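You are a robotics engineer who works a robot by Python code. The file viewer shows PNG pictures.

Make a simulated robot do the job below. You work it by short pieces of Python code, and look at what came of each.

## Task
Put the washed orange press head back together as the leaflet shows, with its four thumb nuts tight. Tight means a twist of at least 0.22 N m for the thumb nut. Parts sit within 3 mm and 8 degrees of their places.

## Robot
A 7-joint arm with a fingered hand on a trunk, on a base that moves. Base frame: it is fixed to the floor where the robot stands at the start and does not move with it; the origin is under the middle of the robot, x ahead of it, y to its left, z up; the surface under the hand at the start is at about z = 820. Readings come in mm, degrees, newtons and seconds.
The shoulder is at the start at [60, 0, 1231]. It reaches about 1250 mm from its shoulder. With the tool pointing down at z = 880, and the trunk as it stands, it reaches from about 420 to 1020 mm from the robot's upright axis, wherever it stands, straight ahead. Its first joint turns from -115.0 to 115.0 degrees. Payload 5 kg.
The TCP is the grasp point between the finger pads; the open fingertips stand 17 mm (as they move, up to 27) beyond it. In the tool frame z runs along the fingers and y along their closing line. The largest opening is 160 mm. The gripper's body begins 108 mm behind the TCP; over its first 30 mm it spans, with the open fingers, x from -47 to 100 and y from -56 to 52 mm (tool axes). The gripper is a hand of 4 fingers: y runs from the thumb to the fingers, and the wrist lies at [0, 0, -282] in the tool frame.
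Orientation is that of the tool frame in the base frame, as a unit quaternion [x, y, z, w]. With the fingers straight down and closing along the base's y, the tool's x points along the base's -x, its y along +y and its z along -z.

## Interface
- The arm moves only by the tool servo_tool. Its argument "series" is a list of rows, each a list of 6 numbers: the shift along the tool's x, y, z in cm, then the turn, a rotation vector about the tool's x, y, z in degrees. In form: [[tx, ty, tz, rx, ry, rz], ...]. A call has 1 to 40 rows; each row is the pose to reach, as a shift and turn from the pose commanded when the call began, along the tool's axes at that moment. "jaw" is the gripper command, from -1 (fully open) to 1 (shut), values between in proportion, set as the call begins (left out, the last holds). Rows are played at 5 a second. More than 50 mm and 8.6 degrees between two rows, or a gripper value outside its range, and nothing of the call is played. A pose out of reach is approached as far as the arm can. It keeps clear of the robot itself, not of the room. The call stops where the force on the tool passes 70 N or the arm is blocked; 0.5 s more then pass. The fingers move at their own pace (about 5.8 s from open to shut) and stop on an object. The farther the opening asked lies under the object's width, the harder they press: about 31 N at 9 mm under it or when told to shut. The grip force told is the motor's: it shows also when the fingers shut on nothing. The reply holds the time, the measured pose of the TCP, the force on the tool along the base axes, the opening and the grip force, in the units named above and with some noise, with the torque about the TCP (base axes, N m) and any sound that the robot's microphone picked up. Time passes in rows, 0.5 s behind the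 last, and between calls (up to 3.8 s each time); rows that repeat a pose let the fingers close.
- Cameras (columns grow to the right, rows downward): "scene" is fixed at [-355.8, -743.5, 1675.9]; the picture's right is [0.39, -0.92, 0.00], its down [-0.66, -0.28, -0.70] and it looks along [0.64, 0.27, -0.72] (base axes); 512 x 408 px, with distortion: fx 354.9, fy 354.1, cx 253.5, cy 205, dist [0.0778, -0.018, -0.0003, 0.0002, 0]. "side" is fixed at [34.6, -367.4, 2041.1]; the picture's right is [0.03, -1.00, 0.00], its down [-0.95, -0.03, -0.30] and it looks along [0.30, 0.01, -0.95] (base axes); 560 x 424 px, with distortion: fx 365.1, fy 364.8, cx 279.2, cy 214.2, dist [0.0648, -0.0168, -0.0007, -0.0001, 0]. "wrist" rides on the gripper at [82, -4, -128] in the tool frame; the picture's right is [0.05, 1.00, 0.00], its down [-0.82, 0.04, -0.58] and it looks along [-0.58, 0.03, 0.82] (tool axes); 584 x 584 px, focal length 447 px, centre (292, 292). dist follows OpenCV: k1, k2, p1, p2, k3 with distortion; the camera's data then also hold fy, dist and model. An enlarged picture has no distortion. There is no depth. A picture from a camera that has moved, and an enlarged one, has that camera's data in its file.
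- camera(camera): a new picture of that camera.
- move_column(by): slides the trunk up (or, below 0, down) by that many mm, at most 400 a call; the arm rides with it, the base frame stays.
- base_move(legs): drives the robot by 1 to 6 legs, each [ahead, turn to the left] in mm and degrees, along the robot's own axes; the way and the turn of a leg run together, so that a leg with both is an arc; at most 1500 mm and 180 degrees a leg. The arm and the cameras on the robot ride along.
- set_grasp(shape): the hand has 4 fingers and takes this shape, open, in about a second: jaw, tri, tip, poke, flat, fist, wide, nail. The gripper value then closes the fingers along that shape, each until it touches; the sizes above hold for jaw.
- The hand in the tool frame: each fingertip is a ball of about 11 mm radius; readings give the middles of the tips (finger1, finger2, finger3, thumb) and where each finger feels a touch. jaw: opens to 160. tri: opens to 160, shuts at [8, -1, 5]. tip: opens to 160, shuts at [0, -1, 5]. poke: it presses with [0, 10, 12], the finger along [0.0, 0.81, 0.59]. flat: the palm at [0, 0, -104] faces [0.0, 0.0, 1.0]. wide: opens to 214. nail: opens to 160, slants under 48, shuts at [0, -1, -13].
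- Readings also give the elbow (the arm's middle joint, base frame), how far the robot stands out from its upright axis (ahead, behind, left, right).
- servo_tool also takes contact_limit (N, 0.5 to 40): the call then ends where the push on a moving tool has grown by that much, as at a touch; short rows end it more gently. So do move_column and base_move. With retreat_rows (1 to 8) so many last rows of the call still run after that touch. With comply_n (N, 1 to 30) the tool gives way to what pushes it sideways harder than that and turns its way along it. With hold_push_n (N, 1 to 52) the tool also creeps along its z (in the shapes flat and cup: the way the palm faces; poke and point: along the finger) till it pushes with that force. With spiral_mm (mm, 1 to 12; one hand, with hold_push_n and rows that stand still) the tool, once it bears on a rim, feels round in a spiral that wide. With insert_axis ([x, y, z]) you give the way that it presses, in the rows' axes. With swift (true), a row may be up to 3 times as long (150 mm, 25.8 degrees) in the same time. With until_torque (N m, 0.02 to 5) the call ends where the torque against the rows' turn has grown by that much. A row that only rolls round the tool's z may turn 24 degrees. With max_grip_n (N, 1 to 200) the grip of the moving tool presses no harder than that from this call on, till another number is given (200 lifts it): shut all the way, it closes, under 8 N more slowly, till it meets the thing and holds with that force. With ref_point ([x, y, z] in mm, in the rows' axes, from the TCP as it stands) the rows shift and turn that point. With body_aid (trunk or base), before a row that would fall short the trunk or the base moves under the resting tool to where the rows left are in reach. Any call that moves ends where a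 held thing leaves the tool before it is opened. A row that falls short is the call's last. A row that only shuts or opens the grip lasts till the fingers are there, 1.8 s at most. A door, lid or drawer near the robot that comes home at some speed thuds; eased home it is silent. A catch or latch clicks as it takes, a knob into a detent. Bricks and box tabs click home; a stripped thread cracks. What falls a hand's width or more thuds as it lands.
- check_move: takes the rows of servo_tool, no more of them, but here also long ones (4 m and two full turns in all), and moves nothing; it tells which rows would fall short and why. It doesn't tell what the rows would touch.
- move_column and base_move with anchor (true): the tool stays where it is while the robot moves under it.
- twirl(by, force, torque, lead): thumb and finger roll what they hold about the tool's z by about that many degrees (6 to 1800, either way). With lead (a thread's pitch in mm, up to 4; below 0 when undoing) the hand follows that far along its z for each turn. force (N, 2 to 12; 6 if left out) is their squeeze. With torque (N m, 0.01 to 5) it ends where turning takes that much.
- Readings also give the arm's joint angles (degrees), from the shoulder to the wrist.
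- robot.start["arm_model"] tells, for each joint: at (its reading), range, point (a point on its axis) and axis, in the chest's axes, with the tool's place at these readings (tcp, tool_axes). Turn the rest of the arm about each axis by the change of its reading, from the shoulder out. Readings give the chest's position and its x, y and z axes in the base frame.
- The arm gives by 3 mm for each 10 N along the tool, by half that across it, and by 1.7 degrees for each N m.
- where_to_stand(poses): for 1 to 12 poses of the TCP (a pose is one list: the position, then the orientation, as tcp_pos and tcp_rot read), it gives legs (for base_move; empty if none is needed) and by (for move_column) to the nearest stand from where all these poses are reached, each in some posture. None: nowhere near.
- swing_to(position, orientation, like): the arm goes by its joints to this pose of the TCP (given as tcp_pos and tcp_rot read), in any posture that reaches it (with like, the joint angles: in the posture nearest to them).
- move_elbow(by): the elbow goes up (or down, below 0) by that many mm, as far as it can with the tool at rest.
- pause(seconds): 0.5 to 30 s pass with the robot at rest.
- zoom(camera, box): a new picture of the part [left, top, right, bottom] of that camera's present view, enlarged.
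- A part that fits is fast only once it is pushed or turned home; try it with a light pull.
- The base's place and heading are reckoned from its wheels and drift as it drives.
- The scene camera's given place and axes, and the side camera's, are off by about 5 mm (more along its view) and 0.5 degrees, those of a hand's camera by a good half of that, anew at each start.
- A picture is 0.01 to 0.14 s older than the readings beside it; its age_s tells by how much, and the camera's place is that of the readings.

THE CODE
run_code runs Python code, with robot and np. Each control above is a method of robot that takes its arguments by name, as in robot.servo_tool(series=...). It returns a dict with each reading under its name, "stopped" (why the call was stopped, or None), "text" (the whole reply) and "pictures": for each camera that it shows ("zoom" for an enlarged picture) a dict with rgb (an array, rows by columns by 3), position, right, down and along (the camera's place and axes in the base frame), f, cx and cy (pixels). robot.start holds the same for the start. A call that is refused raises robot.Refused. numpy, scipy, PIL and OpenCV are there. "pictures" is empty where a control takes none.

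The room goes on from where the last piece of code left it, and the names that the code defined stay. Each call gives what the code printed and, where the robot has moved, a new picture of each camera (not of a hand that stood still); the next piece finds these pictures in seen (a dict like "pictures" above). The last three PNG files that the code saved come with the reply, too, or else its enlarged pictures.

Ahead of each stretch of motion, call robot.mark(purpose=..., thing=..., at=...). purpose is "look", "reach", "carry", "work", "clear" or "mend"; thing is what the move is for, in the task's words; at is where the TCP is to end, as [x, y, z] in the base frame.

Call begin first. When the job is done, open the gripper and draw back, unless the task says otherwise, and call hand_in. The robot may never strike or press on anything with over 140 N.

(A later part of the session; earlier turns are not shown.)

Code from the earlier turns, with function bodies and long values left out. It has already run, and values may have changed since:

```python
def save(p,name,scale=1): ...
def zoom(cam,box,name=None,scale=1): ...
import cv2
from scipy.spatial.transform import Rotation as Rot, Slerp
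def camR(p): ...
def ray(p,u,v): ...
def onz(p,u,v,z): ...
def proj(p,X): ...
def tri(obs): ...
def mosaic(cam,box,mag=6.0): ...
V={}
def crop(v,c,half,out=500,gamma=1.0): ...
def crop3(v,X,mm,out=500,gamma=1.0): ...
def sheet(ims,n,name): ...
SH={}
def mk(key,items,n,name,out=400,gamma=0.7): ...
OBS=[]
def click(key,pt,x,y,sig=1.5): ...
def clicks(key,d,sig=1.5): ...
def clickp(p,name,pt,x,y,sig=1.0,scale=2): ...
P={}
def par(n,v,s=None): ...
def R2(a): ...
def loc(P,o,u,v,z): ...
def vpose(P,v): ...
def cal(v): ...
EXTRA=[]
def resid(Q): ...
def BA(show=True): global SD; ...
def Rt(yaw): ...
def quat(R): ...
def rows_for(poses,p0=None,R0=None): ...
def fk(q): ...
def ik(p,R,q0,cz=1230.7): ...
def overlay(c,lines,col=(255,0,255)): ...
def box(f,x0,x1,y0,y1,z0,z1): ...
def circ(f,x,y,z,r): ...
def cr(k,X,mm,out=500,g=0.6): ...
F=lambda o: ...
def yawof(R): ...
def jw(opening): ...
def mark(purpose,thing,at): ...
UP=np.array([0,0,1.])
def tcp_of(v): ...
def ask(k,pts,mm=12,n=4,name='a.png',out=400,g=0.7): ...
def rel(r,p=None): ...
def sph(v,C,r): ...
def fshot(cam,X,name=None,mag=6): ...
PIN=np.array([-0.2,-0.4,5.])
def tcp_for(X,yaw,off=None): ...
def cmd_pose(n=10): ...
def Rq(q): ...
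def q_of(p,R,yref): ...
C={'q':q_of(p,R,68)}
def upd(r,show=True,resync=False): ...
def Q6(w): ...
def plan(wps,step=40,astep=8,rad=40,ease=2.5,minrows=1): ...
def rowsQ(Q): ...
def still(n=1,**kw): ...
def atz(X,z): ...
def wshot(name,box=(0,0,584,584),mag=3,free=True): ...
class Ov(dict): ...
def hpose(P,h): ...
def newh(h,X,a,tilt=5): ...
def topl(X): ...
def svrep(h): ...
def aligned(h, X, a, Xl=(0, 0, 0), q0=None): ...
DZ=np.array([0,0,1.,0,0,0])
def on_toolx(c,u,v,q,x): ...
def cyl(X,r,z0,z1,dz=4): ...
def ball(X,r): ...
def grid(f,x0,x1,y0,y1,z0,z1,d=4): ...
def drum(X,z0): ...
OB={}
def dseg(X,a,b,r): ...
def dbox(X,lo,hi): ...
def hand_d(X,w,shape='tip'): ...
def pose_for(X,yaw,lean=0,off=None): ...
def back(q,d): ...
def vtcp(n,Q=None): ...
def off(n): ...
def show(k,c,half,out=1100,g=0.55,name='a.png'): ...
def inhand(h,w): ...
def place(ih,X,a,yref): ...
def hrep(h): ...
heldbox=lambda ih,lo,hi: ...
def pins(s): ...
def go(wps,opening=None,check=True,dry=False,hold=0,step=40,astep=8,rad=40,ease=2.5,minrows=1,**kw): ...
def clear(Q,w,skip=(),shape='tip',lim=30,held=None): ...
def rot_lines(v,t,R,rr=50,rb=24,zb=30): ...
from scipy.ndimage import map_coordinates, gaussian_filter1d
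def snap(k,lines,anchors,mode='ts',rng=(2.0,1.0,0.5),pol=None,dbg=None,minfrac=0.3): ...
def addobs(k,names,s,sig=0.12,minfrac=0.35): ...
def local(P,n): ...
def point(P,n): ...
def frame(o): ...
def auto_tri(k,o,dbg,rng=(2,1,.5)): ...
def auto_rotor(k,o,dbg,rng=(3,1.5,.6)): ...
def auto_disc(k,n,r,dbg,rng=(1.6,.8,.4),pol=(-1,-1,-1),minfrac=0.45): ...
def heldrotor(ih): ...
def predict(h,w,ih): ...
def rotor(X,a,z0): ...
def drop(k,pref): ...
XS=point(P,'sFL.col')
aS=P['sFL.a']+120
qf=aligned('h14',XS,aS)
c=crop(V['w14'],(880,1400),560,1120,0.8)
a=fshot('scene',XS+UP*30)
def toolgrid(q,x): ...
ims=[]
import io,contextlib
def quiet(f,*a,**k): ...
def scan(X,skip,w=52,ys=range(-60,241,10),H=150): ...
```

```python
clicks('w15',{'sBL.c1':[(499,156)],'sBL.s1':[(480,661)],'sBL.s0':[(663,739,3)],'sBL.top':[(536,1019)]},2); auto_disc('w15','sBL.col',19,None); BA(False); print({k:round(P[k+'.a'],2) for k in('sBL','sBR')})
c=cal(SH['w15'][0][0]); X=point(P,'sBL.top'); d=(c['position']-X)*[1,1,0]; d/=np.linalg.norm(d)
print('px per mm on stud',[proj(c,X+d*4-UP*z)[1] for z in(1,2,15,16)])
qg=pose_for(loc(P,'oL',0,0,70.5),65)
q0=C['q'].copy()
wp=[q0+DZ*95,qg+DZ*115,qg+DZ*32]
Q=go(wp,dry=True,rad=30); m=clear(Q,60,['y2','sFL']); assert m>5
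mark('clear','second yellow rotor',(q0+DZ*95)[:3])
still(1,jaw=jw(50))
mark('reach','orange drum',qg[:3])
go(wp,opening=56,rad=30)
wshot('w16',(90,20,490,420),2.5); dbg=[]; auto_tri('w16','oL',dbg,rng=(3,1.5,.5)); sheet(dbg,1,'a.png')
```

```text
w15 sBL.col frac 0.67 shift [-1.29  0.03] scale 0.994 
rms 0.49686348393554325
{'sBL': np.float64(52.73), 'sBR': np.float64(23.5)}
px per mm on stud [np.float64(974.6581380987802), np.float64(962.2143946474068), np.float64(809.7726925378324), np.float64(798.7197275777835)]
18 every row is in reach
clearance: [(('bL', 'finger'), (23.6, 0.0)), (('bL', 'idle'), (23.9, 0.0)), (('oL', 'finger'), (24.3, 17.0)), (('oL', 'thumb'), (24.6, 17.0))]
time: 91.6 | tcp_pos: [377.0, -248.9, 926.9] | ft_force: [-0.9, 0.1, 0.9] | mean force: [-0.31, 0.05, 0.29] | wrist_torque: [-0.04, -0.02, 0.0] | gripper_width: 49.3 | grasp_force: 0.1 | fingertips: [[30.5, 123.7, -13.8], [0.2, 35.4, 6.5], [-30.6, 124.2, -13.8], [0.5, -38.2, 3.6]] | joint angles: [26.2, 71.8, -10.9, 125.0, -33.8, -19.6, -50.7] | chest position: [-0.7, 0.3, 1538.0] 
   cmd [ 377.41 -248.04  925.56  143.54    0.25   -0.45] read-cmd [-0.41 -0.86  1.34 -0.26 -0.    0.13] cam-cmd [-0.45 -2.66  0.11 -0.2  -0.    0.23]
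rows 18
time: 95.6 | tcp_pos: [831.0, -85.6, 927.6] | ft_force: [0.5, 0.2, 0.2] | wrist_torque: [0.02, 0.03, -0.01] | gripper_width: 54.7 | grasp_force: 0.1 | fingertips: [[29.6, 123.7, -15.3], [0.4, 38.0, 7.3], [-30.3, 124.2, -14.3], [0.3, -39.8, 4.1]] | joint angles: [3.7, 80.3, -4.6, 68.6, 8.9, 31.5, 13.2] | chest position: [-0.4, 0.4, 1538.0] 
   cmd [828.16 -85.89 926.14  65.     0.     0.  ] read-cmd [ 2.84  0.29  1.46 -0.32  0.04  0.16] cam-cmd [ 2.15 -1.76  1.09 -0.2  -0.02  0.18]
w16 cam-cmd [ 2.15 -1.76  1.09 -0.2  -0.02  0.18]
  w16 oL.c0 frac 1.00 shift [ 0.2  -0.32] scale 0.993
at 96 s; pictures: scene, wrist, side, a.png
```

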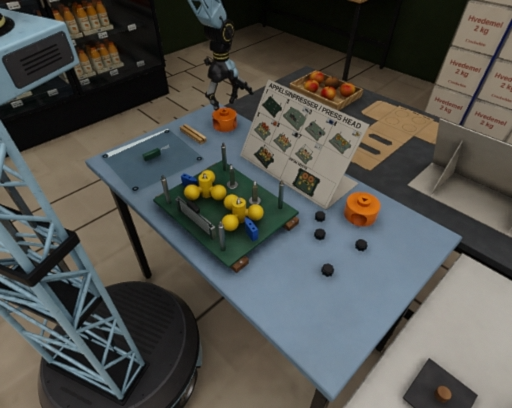

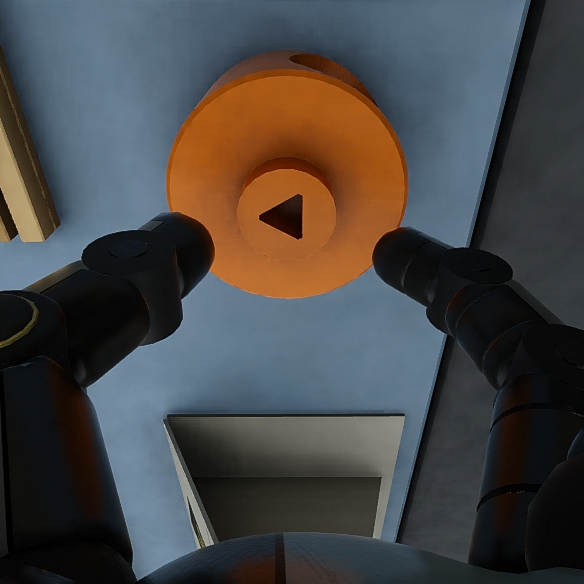

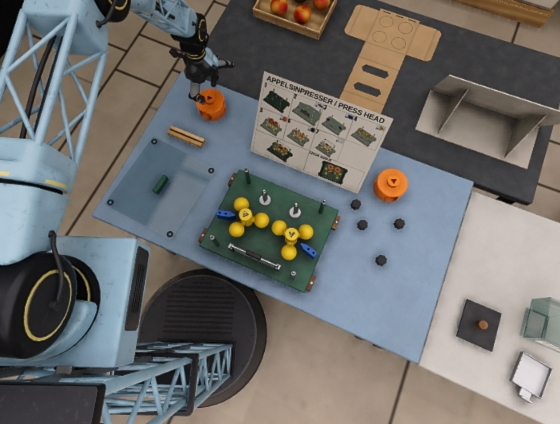

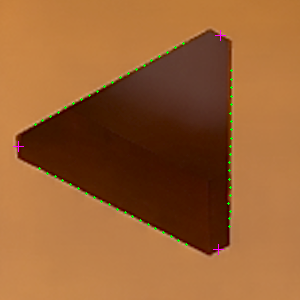

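```python
RINGS=[]
par('oR1',52);par('oZ1',56);par('oR2',20);par('oZ0',0.5,1.5)
RDEF={'rim':('oR1','oZ1'),'hub':('oR2','ho'),'bot':('oR1','oZ0')}
def oframe(Q,o): return hpose(Q,o.split(':')[0]) if ':' in o else (loc(Q,o,0,0,0),R2(Q[o+'.a']))
def ring_res(Q):
    out=[]
    for k,o,nm,xy in RINGS:
        c,R,f=vpose(Q,V[k]); t,Ro=oframe(Q,o); d=np.c_[xy/f,np.ones(len(xy))]@R.T@Ro; c=(c-t)@Ro
        X=c+d*((Q[RDEF[nm][1]]-c[2])/d[:,2])[:,None]; out+=list((np.hypot(X[:,0],X[:,1])-Q[RDEF[nm][0]])/(0.3 if k[0]=='w' else 0.7))
    return out
EXTRA.append(ring_res)
def orange(I): return (I[...,0]>1.25*I[...,1])&(I[...,0]>2.0*I[...,2])&(I[...,0]>45)
def auto_ring(k,o,nm,r=2.0,ims=None):
    v=V[k]; c=cal(v); t,Ro=oframe(P,o); R_,Z_=P[RDEF[nm][0]],P[RDEF[nm][1]]
    a=np.linspace(0,2*np.pi,72,endpoint=False); rad=np.c_[np.cos(a),np.sin(a),0*a]; X=t+(rad*R_+UP*Z_)@Ro.T
    cl=(c['position']-t)@Ro; facing=(rad[:,:2]@cl[:2]-R_)/np.hypot(*cl[:2])
    keep={'rim':facing<-0.02,'bot':facing>0.02,'hub':facing>0.1}[nm]; X=X[keep]; rad=rad[keep]
    U=proj(c,X); T=proj(c,X+np.cross(UP,rad)@Ro.T*.1)-U; N=np.c_[T[:,1],-T[:,0]]; N/=np.linalg.norm(N,axis=1)[:,None]; N*=np.sign((N*(proj(c,X+rad@Ro.T*.1)-U)).sum(1))[:,None]
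    pxmm=c['f']/((t+UP*Z_-c['position'])@c['along']); s=np.arange(-r*pxmm,r*pxmm+.01,.25); Z=U[:,None]+s[None,:,None]*N[:,None]
    if 'g' not in v: v['g']=cv2.GaussianBlur(np.sqrt(v['rgb'].astype(np.float32)+2),(0,0),0.7)
    samp=lambda Z:np.stack([map_coordinates(v['g'][...,ch],[Z[...,1]-.5,Z[...,0]-.5],order=1,mode='constant') for ch in range(3)],-1)**2
    I=samp(Z); G=(gaussian_filter1d(I,2.5,axis=1,order=1,mode='nearest')@np.array([-1,-1,0] if nm=='hub' else [-1,0,1])).clip(0)
    j=G.argmax(1); E=U+N*s[j][:,None]; Ii,Io=samp(E-4*N),samp(E+4*N)
    ok=(j>1)&(j<len(s)-2)&orange(Ii)&((orange(Io)&(G.max(1)>0.3*G.max())) if nm=='hub' else (~orange(Io)&(Io.sum(1)>70)&((Io[:,1]>Io[:,0]*1.08)|(Io.sum(1)>330))))
    RINGS[:]=[x for x in RINGS if x[:3]!=(k,o,nm)]
    if ok.sum()>3: RINGS.append((k,o,nm,(E[ok]-[v['cx'],v['cy']])/v['f']))
    return E,ok
def auto_drum(k,o,ims,r=2.0):
    t,Ro=oframe(P,o); cc=cr(k,t+UP*40,75,600,0.7); im=cc['rgb'].copy(); v=V[k]; n=[]
    for nm in RDEF:
        E,ok=auto_ring(k,o,nm,r); n.append(int(ok.sum()))
        for e,g in zip((E-[v['cx'],v['cy']])/v['f']*cc['f']+[cc['cx'],cc['cy']],ok): cv2.circle(im,(int(e[0]),int(e[1])),2,(0,255,0) if g else (0,0,255),-1)
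    ims.append(im); print(' ',k,o,n)
ims=[]
for k,o in(('w16','oL'),('w0','oL'),('sd0','oL'),('sc0','oL'),('sd0','oR'),('sc0','oR')): auto_drum(k,o,ims); auto_tri(k,o,None)
BA(False); print([round(P[k],2) for k in('oR1','oZ1','oR2','ho','oZ0','oL.a','oR.a')],off('w16'),np.std(ring_res(P))); sheet(ims,3,'a.png')
```

```text
w16 oL [40, 28, 7]
  w16 oL.c0 frac 1.00 shift [ 0.2  -0.32] scale 0.992 
  w0 oL [40, 32, 30]
  w0 oL.c0 frac 1.00 shift [0.02 0.06] scale 0.989 
  sd0 oL [37, 34, 34]
  sd0 oL.c0 frac 1.00 shift [-0.01  0.01] scale 0.985 
  sc0 oL [22, 33, 35]
  sc0 oL.c0 frac 1.00 shift [-0.12  0.04] scale 0.964 
  sd0 oR [38, 32, 34]
  sd0 oR.c0 frac 1.00 shift [-0.08 -0.02] scale 0.973 
  sc0 oR [37, 33, 34]
  sc0 oR.c0 frac 1.00 shift [-0.12 -0.03] scale 0.987 
rms 0.523986958325758
[np.float64(51.76), np.float64(56.26), np.float64(20.05), np.float64(71.91), np.float64(1.63), np.float64(37.89), np.float64(60.17)] [ 2.1  -1.7   1.62 -0.2  -0.01  0.17] 0.25687928101283514
at 96 s; pictures: a.png
```

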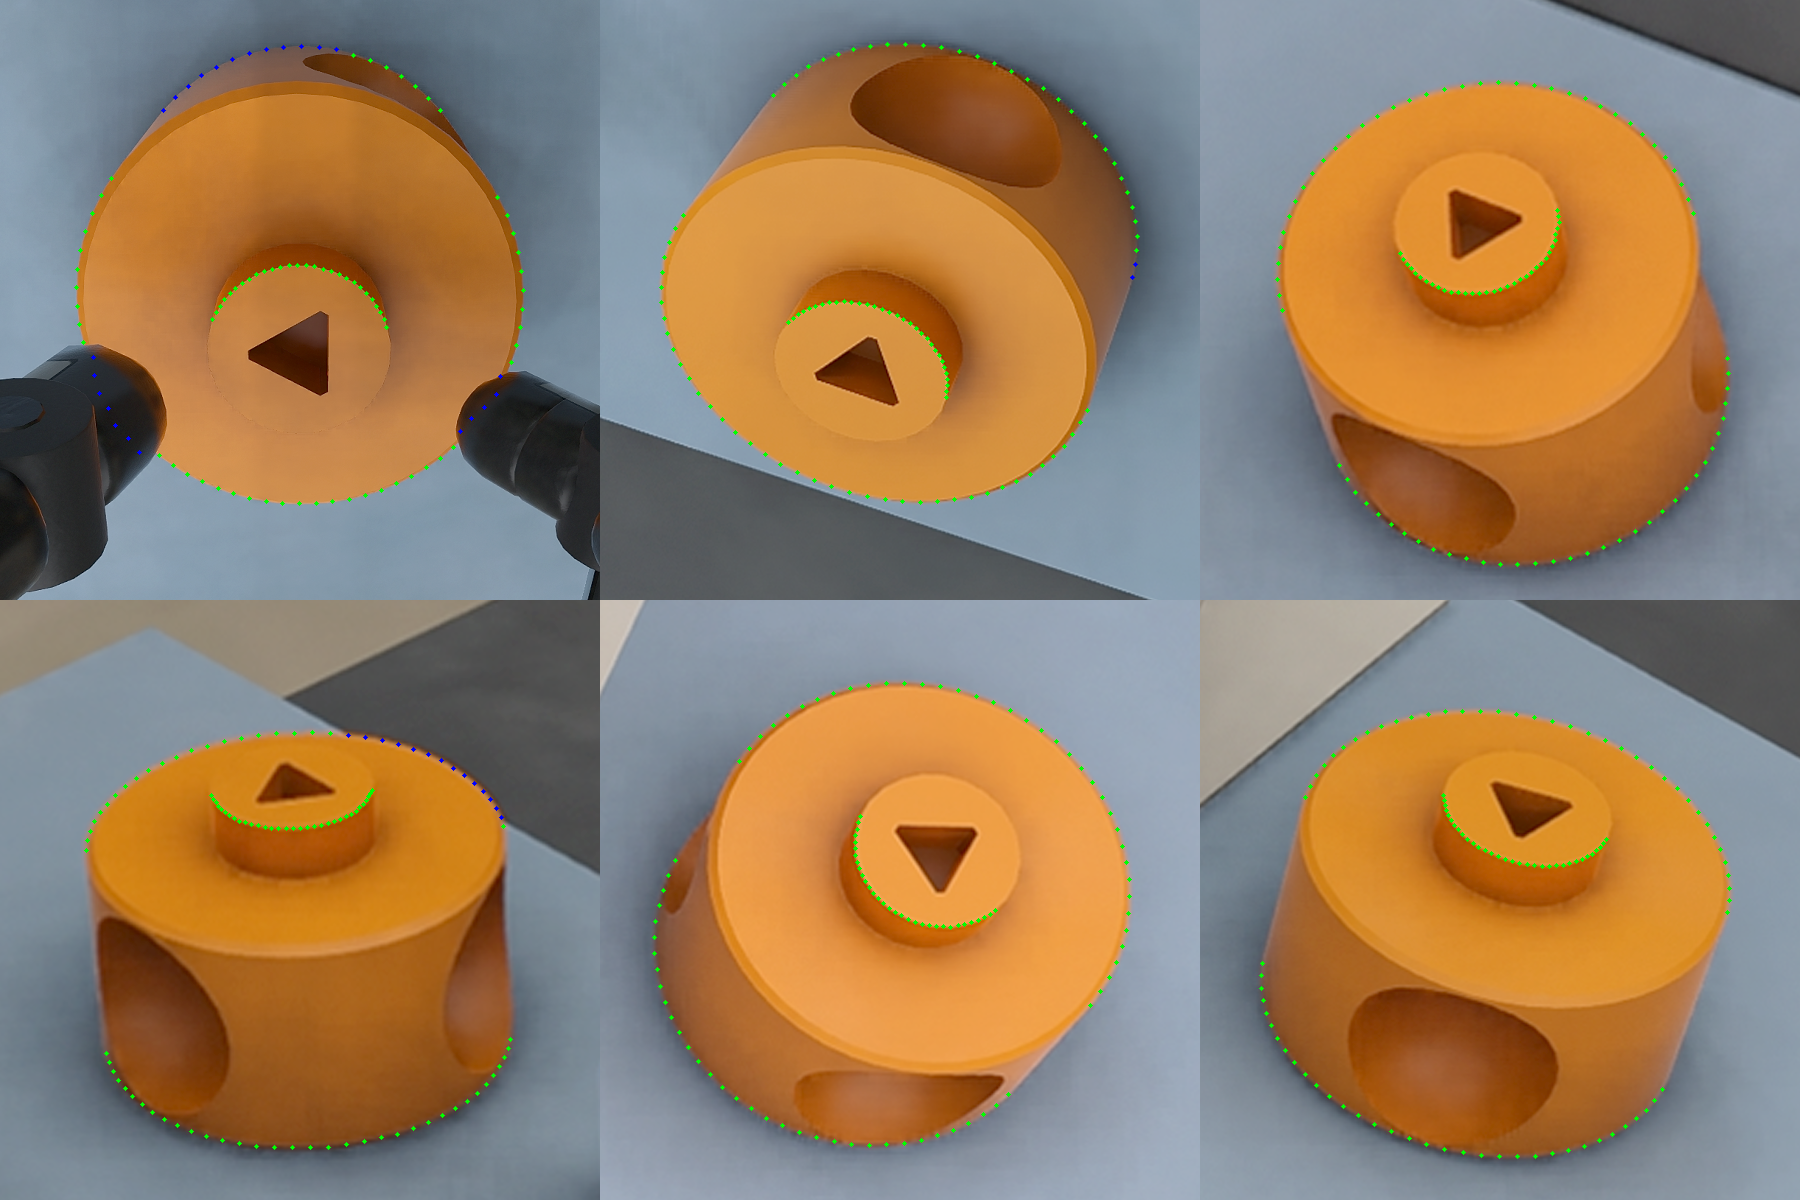

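```python
def pose_roll(X,yaw,roll):
    R=Rt(yaw)@Rot.from_rotvec([np.radians(roll),0,0]).as_matrix(); return q_of(np.asarray(X)-R@PIN,R,yaw)
qg=pose_roll(loc(P,'oL',0,0,69.5),65,-1.3)-off('w16'); print(qg)
mark('reach','orange drum',qg[:3])
go([qg+DZ*18,qg-DZ*3],opening=48,step=4.5,rad=5,ease=0,contact_limit=3)
still(1,jaw=1,max_grip_n=16)
wshot('w17',(110,70,480,400),2.5)
newh('h17',loc(P,'oL',0,0,0),P['oL.a']); ims=[]
auto_tri('w17','h17:oL',None); auto_drum('w17','h17:oL',ims); BA(False); hrep('h17'); ih=inhand('h17','w17'); print(ih[0],'hub top in tool',ih[0]+ih[1]@[0,0,72],[ih[0]+ih[1]@(np.array([0,0,72])+s*20*(ih[1].T@[0,1,0])*[1,1,0]) for s in(1,-1)])
X=loc(P,'oL',0,0,60); sheet(ims+[cr(fshot('scene',X),X,60,600)],2,'a.png')
```

```text
[826.11 -84.17 891.38  65.2   -0.54  -1.34]
rows 9
time: 97.9 | tcp_pos: [826.6, -83.3, 897.5] | ft_force: [0.5, 0.5, 1.4] | wrist_torque: [0.03, 0.1, -0.01] | gripper_width: 46.8 | grasp_force: 0.0 | fingertips: [[29.6, 124.5, -15.5], [0.3, 34.3, 6.1], [-29.7, 124.6, -14.7], [0.4, -35.4, 3.9]] | touch: [-, -, -, [-1.7, -40.7, 18.5]] | joint angles: [3.5, 82.8, -4.5, 67.8, 8.8, 28.5, 13.0] | chest position: [-1.0, 0.5, 1537.9] | stopped in row 9: the force on the tool changed by as much as was asked; the commanded pose now lies on the row's line, as far along as the tool got 
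   cmd [826.14 -84.65 897.16  65.23  -0.52  -1.44] read-cmd [0.46 1.35 0.34 0.12 0.02 0.31] cam-cmd [-0.59 -0.96  0.92  0.03  0.05  0.35]
   on line [826.11 -84.17 897.15  65.2   -0.54  -1.34]
time: 99.4 | tcp_pos: [826.6, -83.3, 897.2] | ft_force: [-0.1, 0.4, 0.4] | mean force: [-0.15, 0.13, 2.17] | wrist_torque: [0.03, 0.05, 0.04] | gripper_width: 35.4 | grasp_force: 16.1 | fingertips: [[29.5, 113.7, -5.5], [-0.1, 29.6, 6.3], [-29.7, 113.5, -4.9], [-0.1, -27.8, 4.2]] | touch: [-, [0.0, 21.7, 5.9], -, [0.5, -20.5, 6.7]] | joint angles: [3.5, 82.8, -4.5, 67.8, 8.8, 28.4, 13.0] | chest position: [-0.7, 0.5, 1538.0] 
   cmd [826.11 -84.17 897.15  65.2   -0.54  -1.34] read-cmd [0.49 0.87 0.05 0.14 0.04 0.21] cam-cmd [-0.52 -1.37  0.63  0.08  0.06  0.25]
w17 cam-cmd [-0.52 -1.37  0.63  0.08  0.06  0.25]
  w17 h17:oL.c0 frac 0.97 shift [-0.27  0.64] scale 1.000 
  w17 h17:oL [36, 26, 4]
rms 0.5217558255812353
h17 at [827.42 -86.28 818.78] plate [-397.85  349.79    0.3 ] a 37.91±0.41 tilt [ 0.05 -0.02] ± [0.16 0.16]
[ 0.07  0.31 79.03] hub top in tool [0.02 1.82 7.05] [array([ 0.02, 21.81,  7.47]), array([  0.02, -18.17,   6.63])]
at 99 s; pictures: scene, wrist, side, a.png
```

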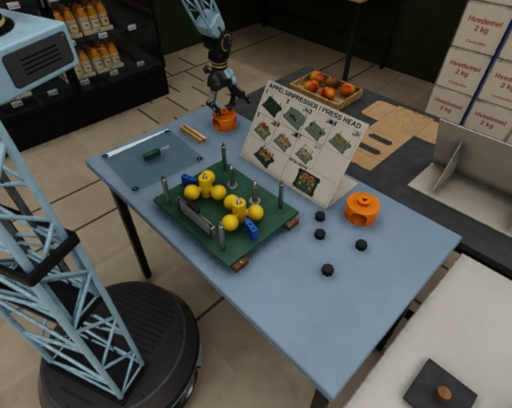

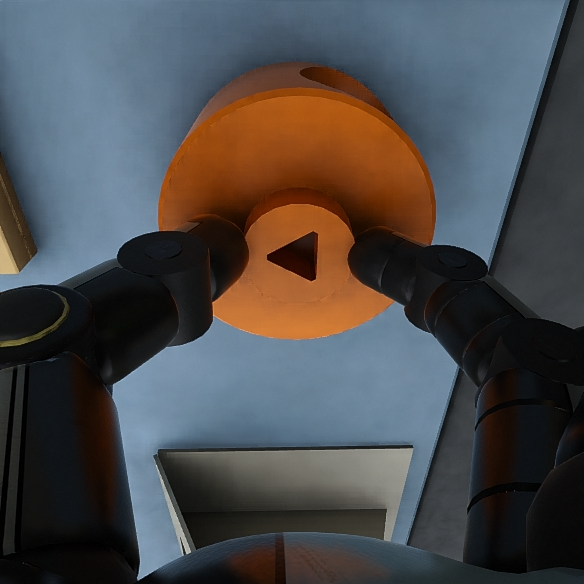

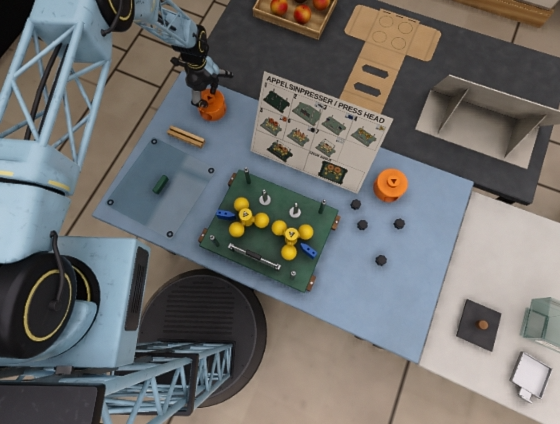

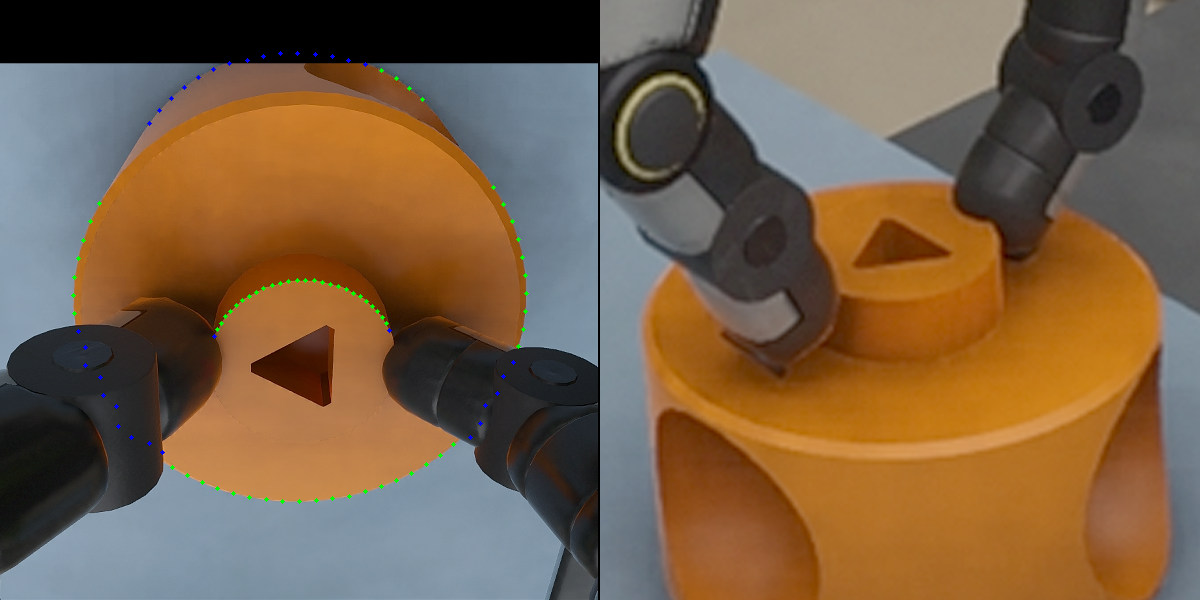

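```python
XS=point(P,'sBL.col'); aS=P['sBL.a']; qf=place(ih,XS,aS,80)
mark('carry','orange drum',qf[:3])
go([C['q']+DZ*14],step=8,ease=0)
wshot('w18',(110,50,480,400),2.5)
predict('h18','w18',ih); ims=[]
auto_tri('w18','h18:oL',None); auto_drum('w18','h18:oL',ims); BA(False); hrep('h18'); ih2=inhand('h18','w18'); print(ih[0],ih2[0],'hub top in tool',ih2[0]+ih2[1]@[0,0,72])
X=loc(P,'oL',0,0,60); sheet(ims+[cr(fshot('scene',X),X,70,600)],2,'a.png')
```

```text
rows 2
time: 100.3 | tcp_pos: [825.9, -85.4, 911.3] | ft_force: [0.1, 0.3, -3.2] | wrist_torque: [-0.01, 0.0, 0.0] | gripper_width: 35.4 | grasp_force: 16.1 | fingertips: [[30.0, 95.8, 5.1], [-0.1, 29.6, 6.3], [-30.1, 103.9, 0.5], [-0.1, -27.8, 4.2]] | touch: [-, [0.5, 21.7, 5.9], -, [0.6, -19.2, 5.0]] | joint angles: [3.4, 81.1, -4.5, 69.6, 8.8, 28.2, 12.9] | chest position: [-0.4, 0.5, 1537.9] 
   cmd [826.11 -84.17 911.15  65.2   -0.54  -1.34] read-cmd [-0.21 -1.23  0.15  0.05  0.01  0.05] cam-cmd [-1.42 -0.04 -0.81  0.02  0.1   0.08]
w18 cam-cmd [-1.42 -0.04 -0.81  0.02  0.1   0.08]
  w18 h18:oL.c0 frac 0.90 shift [-0.87  0.26] scale 0.945 
  w18 h18:oL [36, 25, 6]
rms 0.6717292256896918
  out ('w18', 'h18:oL.c0') [ 9.32 -4.64]
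  out ('w18', 'h18:oL.c2') [3.46 1.61]
h18 at [826.87 -84.82 831.08] plate [-399.    348.74   12.57] a 37.65±0.71 tilt [ 0.19 -0.48] ± [0.16 0.17]
[ 0.07  0.31 79.03] [ 0.18  0.38 79.3 ] hub top in tool [-0.13  1.62  7.31]
at 100 s; pictures: scene, wrist, side, a.png
```

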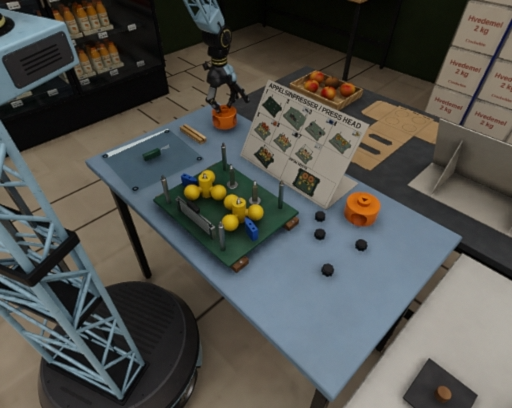

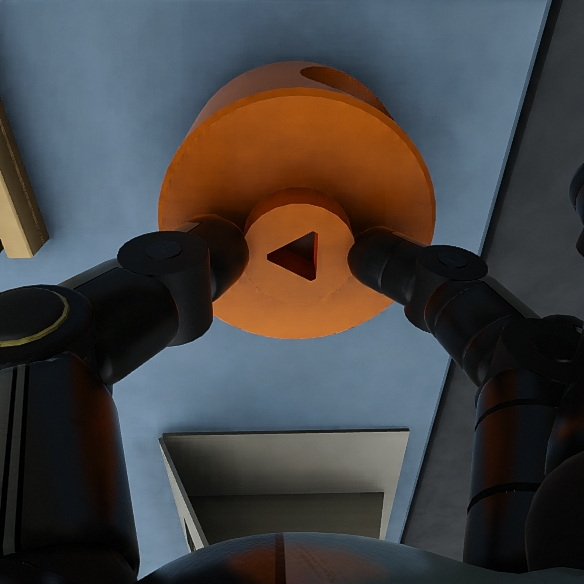

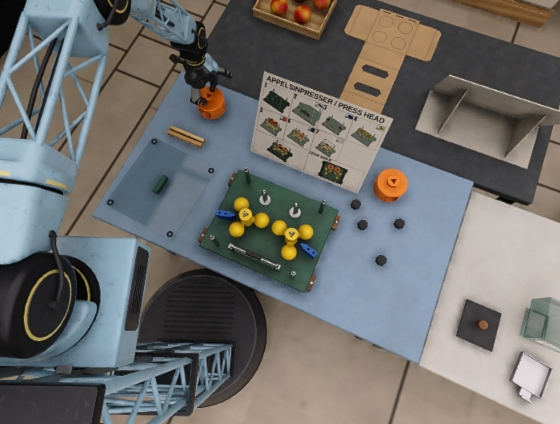

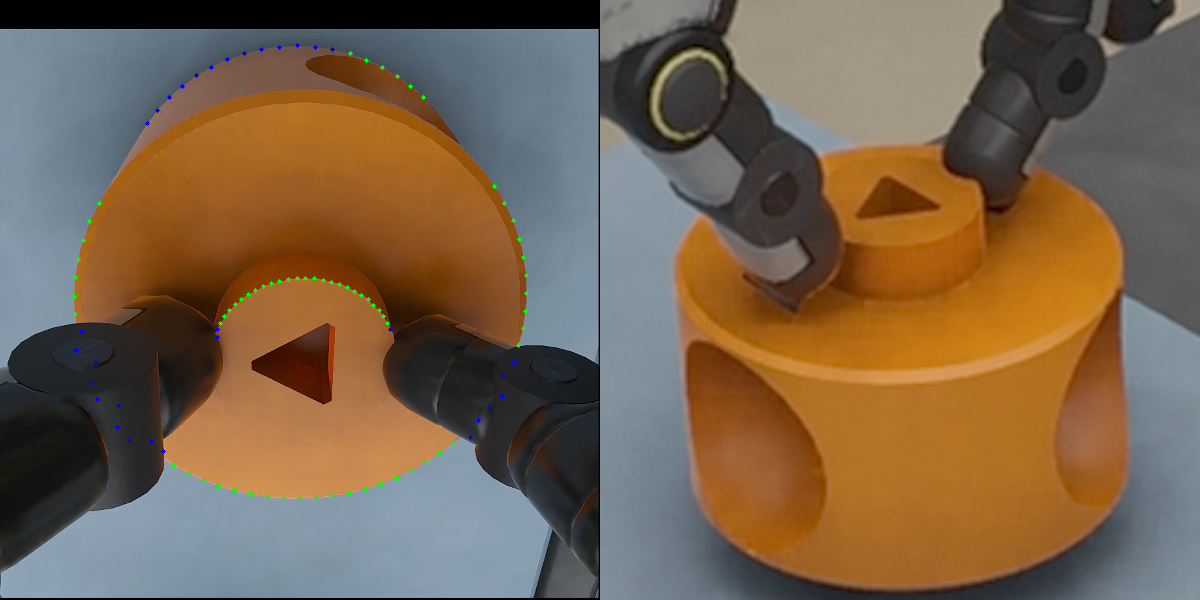

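```python
def auto_tri(k,o,dbg,rng=(2,1,.5)):
    f=frame(o); z=P['hy' if o[-2]=='y' else 'ho']
    L=[[f(*(R2(60+120*i)@[6.45,t,z])) for t in np.linspace(-7,7,20)] for i in range(3)]
    ns=[f'{o}.c{i}' for i in range(3)]; return addobs(k,ns,snap(k,L,[point(P,n) for n in ns],'tsr' if o[-2]=='o' else 'aff',rng,(0,1,1) if o[-2]=='o' else (1,1,0),dbg),minfrac=0.85)
def orange(I): return (I[...,0]>1.25*I[...,1])&(I[...,0]>1.45*I[...,2])&(I[...,0]>40)
drop('w18','h18'); auto_tri('w18','h18:oL',None); auto_drum('w18','h18:oL',[]); BA(False); hrep('h18'); ih=inhand('h18','w18')
def helddrum(ih):
    def f(Y):
        Z=(Y-ih[0])@ih[1]; return dbox(np.c_[np.hypot(Z[:,0],Z[:,1]),Z[:,2]],[-52,0],[52,58])
    return f
XS=point(P,'sBL.col'); aS=P['sBL.a']; qf=place(ih,XS,aS,80)-np.array([-0.3,-0.5,0,0,.1,.15]); print(qf)
q0=C['q'].copy()
wp=[q0+DZ*150+np.r_[R2(P['pl.a'])@[10,-40,0],0,0,0],np.r_[loc(P,'pl',-170,135,255),qf[3:]],qf+DZ*132,qf+DZ*96]
Q=go(wp,dry=True,rad=[70,50,20]); m=clear(Q,40,['oL'],held=helddrum(ih),lim=45); assert m>6
mark('carry','orange drum',qf[:3])
go(wp,step=26,astep=6,rad=[70,50,20],ease=3.5)
wshot('w19'); t=predict('h19','w19',ih); fshot('scene',t+UP*20,'sc19'); fshot('side',t+UP*20,'sd19')
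ims=[];dbg=[]
for k in('w19','sc19','sd19'): auto_drum(k,'h19:oL',ims,2.5); auto_tri(k,'h19:oL',dbg)
for n,r_ in(('postBR',2.2),('kBR',3.9),('sBR.top',3),('sFR.top',3),('sFL.top',3)): auto_disc('w19',n,r_,dbg,minfrac=0.7)
sheet(dbg,4,'a.png'); sheet(ims,3,'b.png')
```

```text
w18 h18:oL.c0 frac 1.00 shift [ 0.17 -0.02] scale 1.003 
  w18 h18:oL [35, 25, 19]
rms 0.5194765165341764
h18 at [826.76 -84.74 831.11] plate [-399.03  348.62   12.65] a 37.69±0.40 tilt [ 0.25 -0.25] ± [0.13 0.15]
[ 452.5  -303.64  937.28   80.25   -0.51   -1.32]
17 every row is in reach
clearance: [(('sBL', 'held'), (9.5, 16.0)), (('postBL', 'held'), (16.8, 13.5)), (('y2', 'held'), (33.3, 16.0)), (('sFL', 'held'), (40.0, 16.0))]
rows 25
time: 105.8 | tcp_pos: [452.4, -303.1, 1033.1] | ft_force: [0.1, -0.3, -1.6] | wrist_torque: [0.02, 0.06, -0.01] | gripper_width: 35.4 | grasp_force: 16.3 | fingertips: [[30.0, 93.6, 4.9], [-0.1, 29.6, 6.3], [-30.4, 100.0, 3.0], [-0.1, -27.8, 4.2]] | touch: [-, [0.5, 21.8, 5.5], -, [0.1, -18.2, 4.9]] | joint angles: [38.6, 56.8, 0.5, 122.5, -10.0, -0.6, -18.4] | chest position: [-0.5, 0.1, 1538.0] 
   cmd [ 452.5  -303.64 1033.28   80.25   -0.51   -1.32] read-cmd [-0.1   0.54 -0.18 -0.15  0.32  0.11] cam-cmd [-0.47  0.07  1.46 -0.    0.07  0.07]
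w19 cam-cmd [-0.47  0.07  1.46 -0.    0.07  0.07]
  w19 h19:oL [27, 27, 19]
  w19 h19:oL.c0 frac 1.00 shift [-0.09 -0.02] scale 1.002 
  sc19 h19:oL [21, 15, 34]
  sc19 h19:oL.c0 frac 1.00 shift [1.24 1.2 ] scale 0.981 
  sd19 h19:oL [12, 7, 33]
  sd19 h19:oL.c0 frac 0.32 shift [-0.27  0.  ] scale 0.926 SKIPPED
  w19 postBR frac 1.00 shift [0.29 0.92] scale 1.002 
  w19 kBR frac 0.47 shift [0.41 0.76] scale 0.972 SKIPPED
  w19 sBR.top frac 1.00 shift [-0.07  0.22] scale 1.019 
  w19 sFR.top frac 0.47 shift [0.08 0.43] scale 0.603 SKIPPED
  w19 sFL.top frac 1.00 shift [-0.88 -0.95] scale 1.012
at 106 s; pictures: scene, wrist, side, a.png, b.png
```

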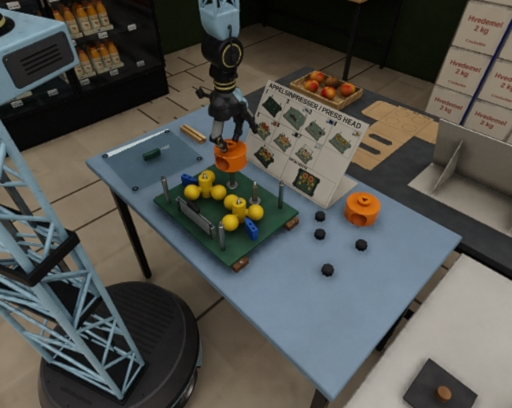

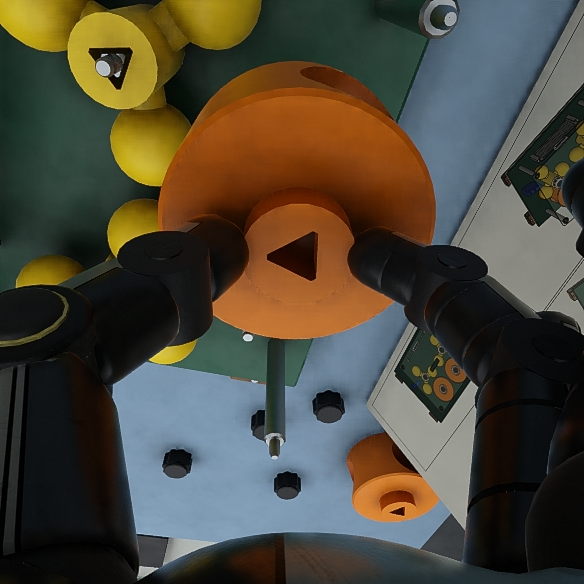

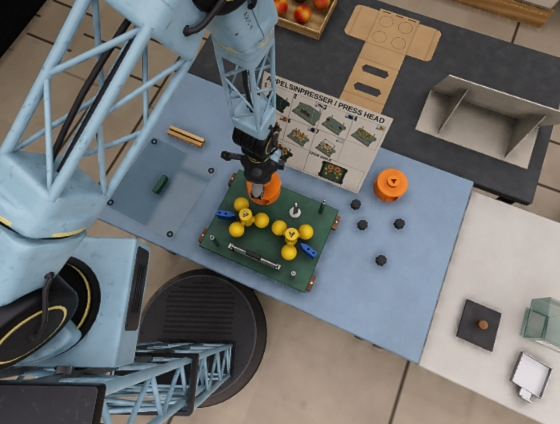

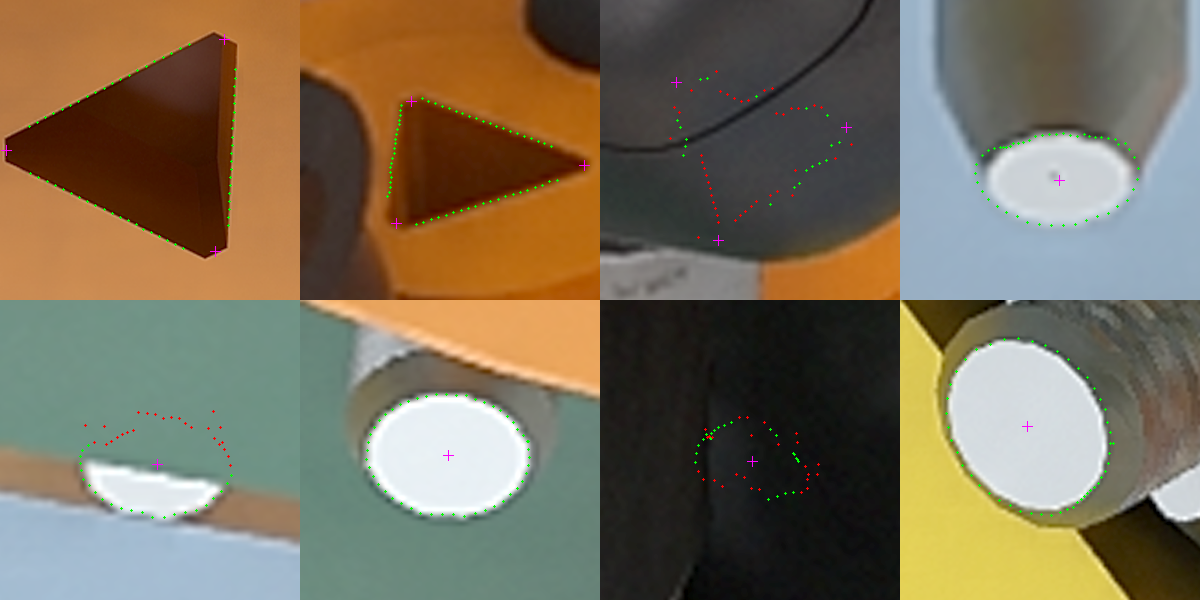

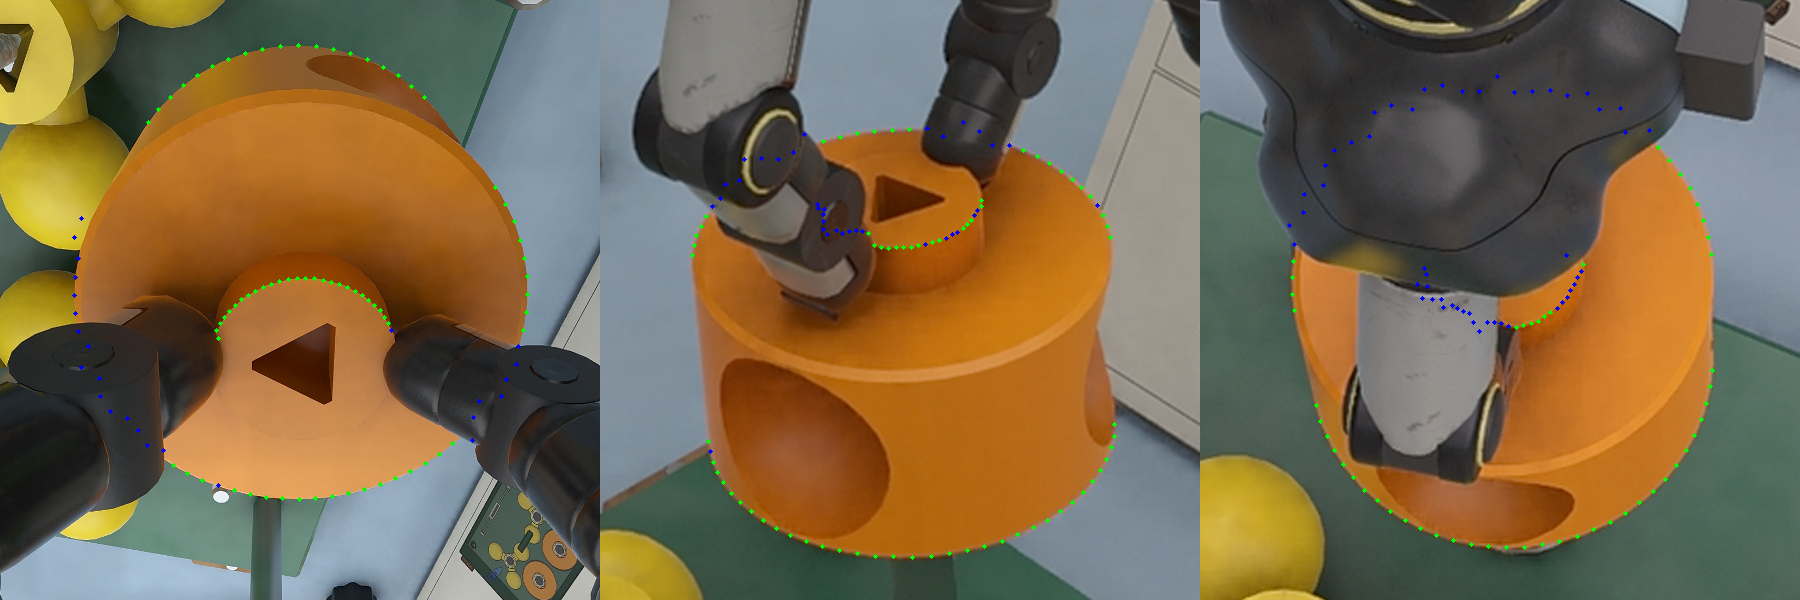

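```python
auto_disc('w19','postBL',2.2,None,minfrac=0.7)
BA(False); hrep('h19')
XS=point(P,'sBL.col'); aS=P['sBL.a']; qf=aligned('h19',XS,aS); print(XS,aS,off('w19'),qf-C['q'])
assert np.abs((qf-C['q'])[[0,1,3,4,5]]).max()<3
mark('carry','orange drum',qf[:3])
go([qf+DZ*92,qf-DZ*3],step=5,astep=3,rad=1,ease=0,contact_limit=8)
def drum_lines(X):
    f=lambda x,y,z:X+[x,y,z]; return circ(f,0,0,1.6,51.8)+circ(f,0,0,56.3,51.8)+circ(f,0,0,71.9,20)
a=fshot('scene',XS+UP*30)
save(overlay(cr(a,XS+UP*30,85,900),drum_lines(XS)),'a.png')
```

```text
w19 postBL frac 1.00 shift [ 0.37 -1.47] scale 1.007 
rms 0.5204024853787517
h19 at [ 454.03 -305.17  954.17] plate [-55.29  85.2  136.01] a 52.40±0.33 tilt [ 0.11 -0.06] ± [0.08 0.11]
[ 454.07 -304.47  857.81] 52.73399359176659 [-0.5  -1.2   0.37 -0.11  0.22  0.06] [  0.11   0.85 -96.37   0.34  -0.1    0.06]
rows 20
time: 110.5 | tcp_pos: [452.5, -303.2, 936.6] | ft_force: [-1.0, 0.4, -1.3] | wrist_torque: [0.0, 0.02, -0.06] | gripper_width: 35.5 | grasp_force: 16.2 | fingertips: [[30.0, 93.6, 4.9], [-0.1, 29.6, 6.3], [-30.4, 100.0, 3.0], [-0.1, -27.8, 4.2]] | touch: [-, [-0.8, 22.9, 6.8], -, [0.5, -18.7, 4.7]] | joint angles: [37.1, 68.5, -0.8, 115.8, -9.9, -5.8, -18.1] | chest position: [-0.7, 0.3, 1537.9] | stopped in row 20: the force on the tool changed by as much as was asked; the commanded pose now lies on the row's line, as far along as the tool got 
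   cmd [ 452.51 -302.77  937.38   80.55   -0.58   -1.31] read-cmd [-0.01 -0.43 -0.78  0.04 -0.08  0.15] cam-cmd [ 0.98 -1.38  1.18  0.09 -0.13  0.11]
   on line [ 452.61 -302.8   937.39   80.59   -0.61   -1.26]
at 111 s; pictures: scene, wrist, side, a.png
```

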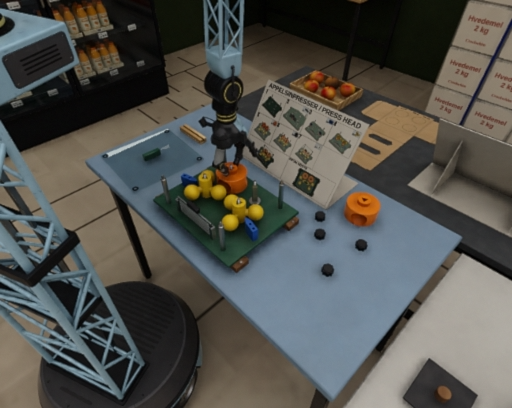

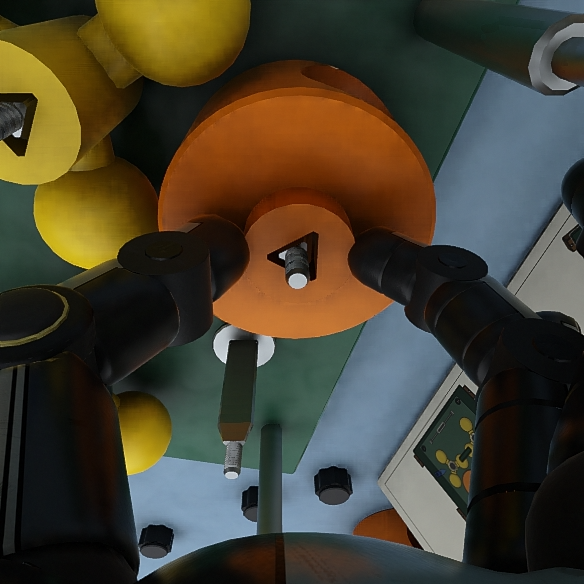

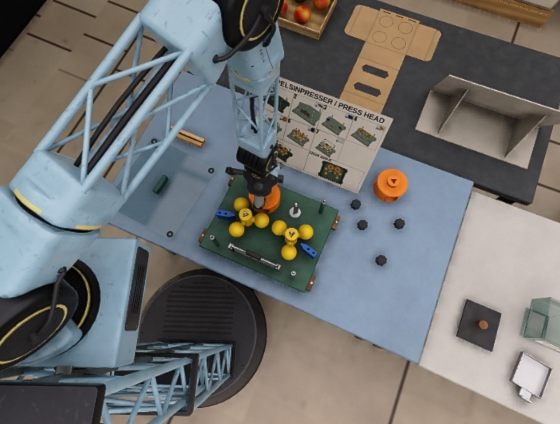

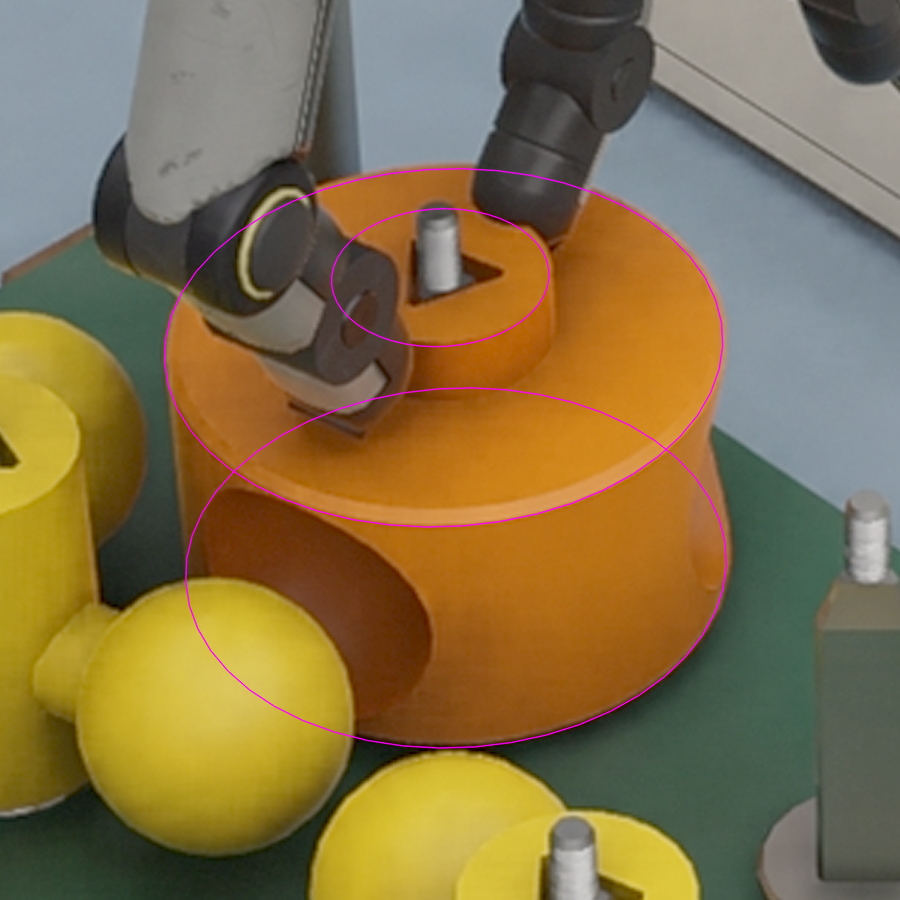

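```python
wshot('w20',(140,300,335,495),3); show('w20',(237,400),95,g=0.45,name='b.png')
OB['oL']=drum(XS,39.5)
qg=pose_roll(loc(P,'oR',0,0,72.5),79,-0.8)
q0=C['q'].copy()
wp=[q0+DZ*90,(loc(P,'pl',300,150,205),72),qg+DZ*75+np.r_[R2(P['pl.a'])@[8,0,0],-3,0,0],qg+DZ*30]
Q=go(wp,dry=True,rad=[30,120,25]); m=clear(Q,56,['oL','sBL'],lim=40); assert m>8
mark('clear','orange drum',(q0+DZ*90)[:3])
still(1,jaw=jw(50))
mark('reach','second orange drum',qg[:3])
go(wp,opening=55,rad=[30,120,25],step=35)
wshot('w21',(90,20,490,420),2.5); dbg=[];ims=[]; auto_tri('w21','oR',dbg,rng=(3,1.5,.5)); auto_drum('w21','oR',ims,3); sheet(ims,1,'a.png')
```

```text
w20 cam-cmd [ 0.87 -1.35  1.16  0.05 -0.11  0.06]
18 every row is in reach
clearance: [(('oR', 'thumb'), (22.9, 17.0)), (('oR', 'finger'), (23.0, 17.0)), (('y2', 'thumb'), (29.3, 0.0)), (('postBL', 'idle'), (30.8, 0.0)), (('leaflet', 'idle'), (32.4, 12.75)), (('leaflet', 'palm'), (35.0, 17.0)), (('sFL', 'thumb'), (35.2, 0.0))]
time: 112.0 | tcp_pos: [452.6, -303.3, 936.6] | ft_force: [0.2, -0.7, 0.3] | mean force: [0.22, 0.29, 0.69] | wrist_torque: [0.03, 0.05, 0.02] | gripper_width: 54.2 | grasp_force: 0.0 | fingertips: [[30.4, 121.3, -10.7], [0.1, 36.9, 5.8], [-30.5, 119.2, -9.5], [-0.2, -40.3, 3.4]] | touch: [-, -, -, [7.4, -45.8, 18.1]] | joint angles: [37.1, 68.5, -0.8, 115.8, -9.9, -5.8, -18.1] | chest position: [-0.7, 0.2, 1538.0] 
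   cmd [ 452.61 -302.8   937.39   80.59   -0.61   -1.26] read-cmd [-0.01 -0.5  -0.79  0.01 -0.07 -0.07] cam-cmd [ 1.02 -1.49  1.18  0.06 -0.12  0.04]
rows 20
time: 116.5 | tcp_pos: [524.7, -738.6, 925.1] | ft_force: [-0.5, 0.8, 0.4] | wrist_torque: [-0.01, 0.01, 0.03] | gripper_width: 55.1 | grasp_force: 0.0 | fingertips: [[29.7, 125.3, -15.0], [0.2, 38.4, 6.2], [-29.6, 122.1, -13.5], [-0.2, -40.3, 3.4]] | joint angles: [62.1, 91.9, 11.6, 40.3, -14.9, 48.3, -41.5] | chest position: [-0.8, 0.2, 1538.0] 
   cmd [ 525.2  -737.72  925.66   79.     -0.15   -0.79] read-cmd [-0.5  -0.88 -0.56 -0.03  0.02  0.23] cam-cmd [-1.09 -1.85 -0.05  0.06 -0.07  0.27]
w21 cam-cmd [-1.09 -1.85 -0.05  0.06 -0.07  0.27]
  w21 oR.c0 frac 1.00 shift [0.54 0.27] scale 1.001 
  w21 oR [39, 28, 16]
at 117 s; pictures: scene, wrist, side, b.png, a.png
```

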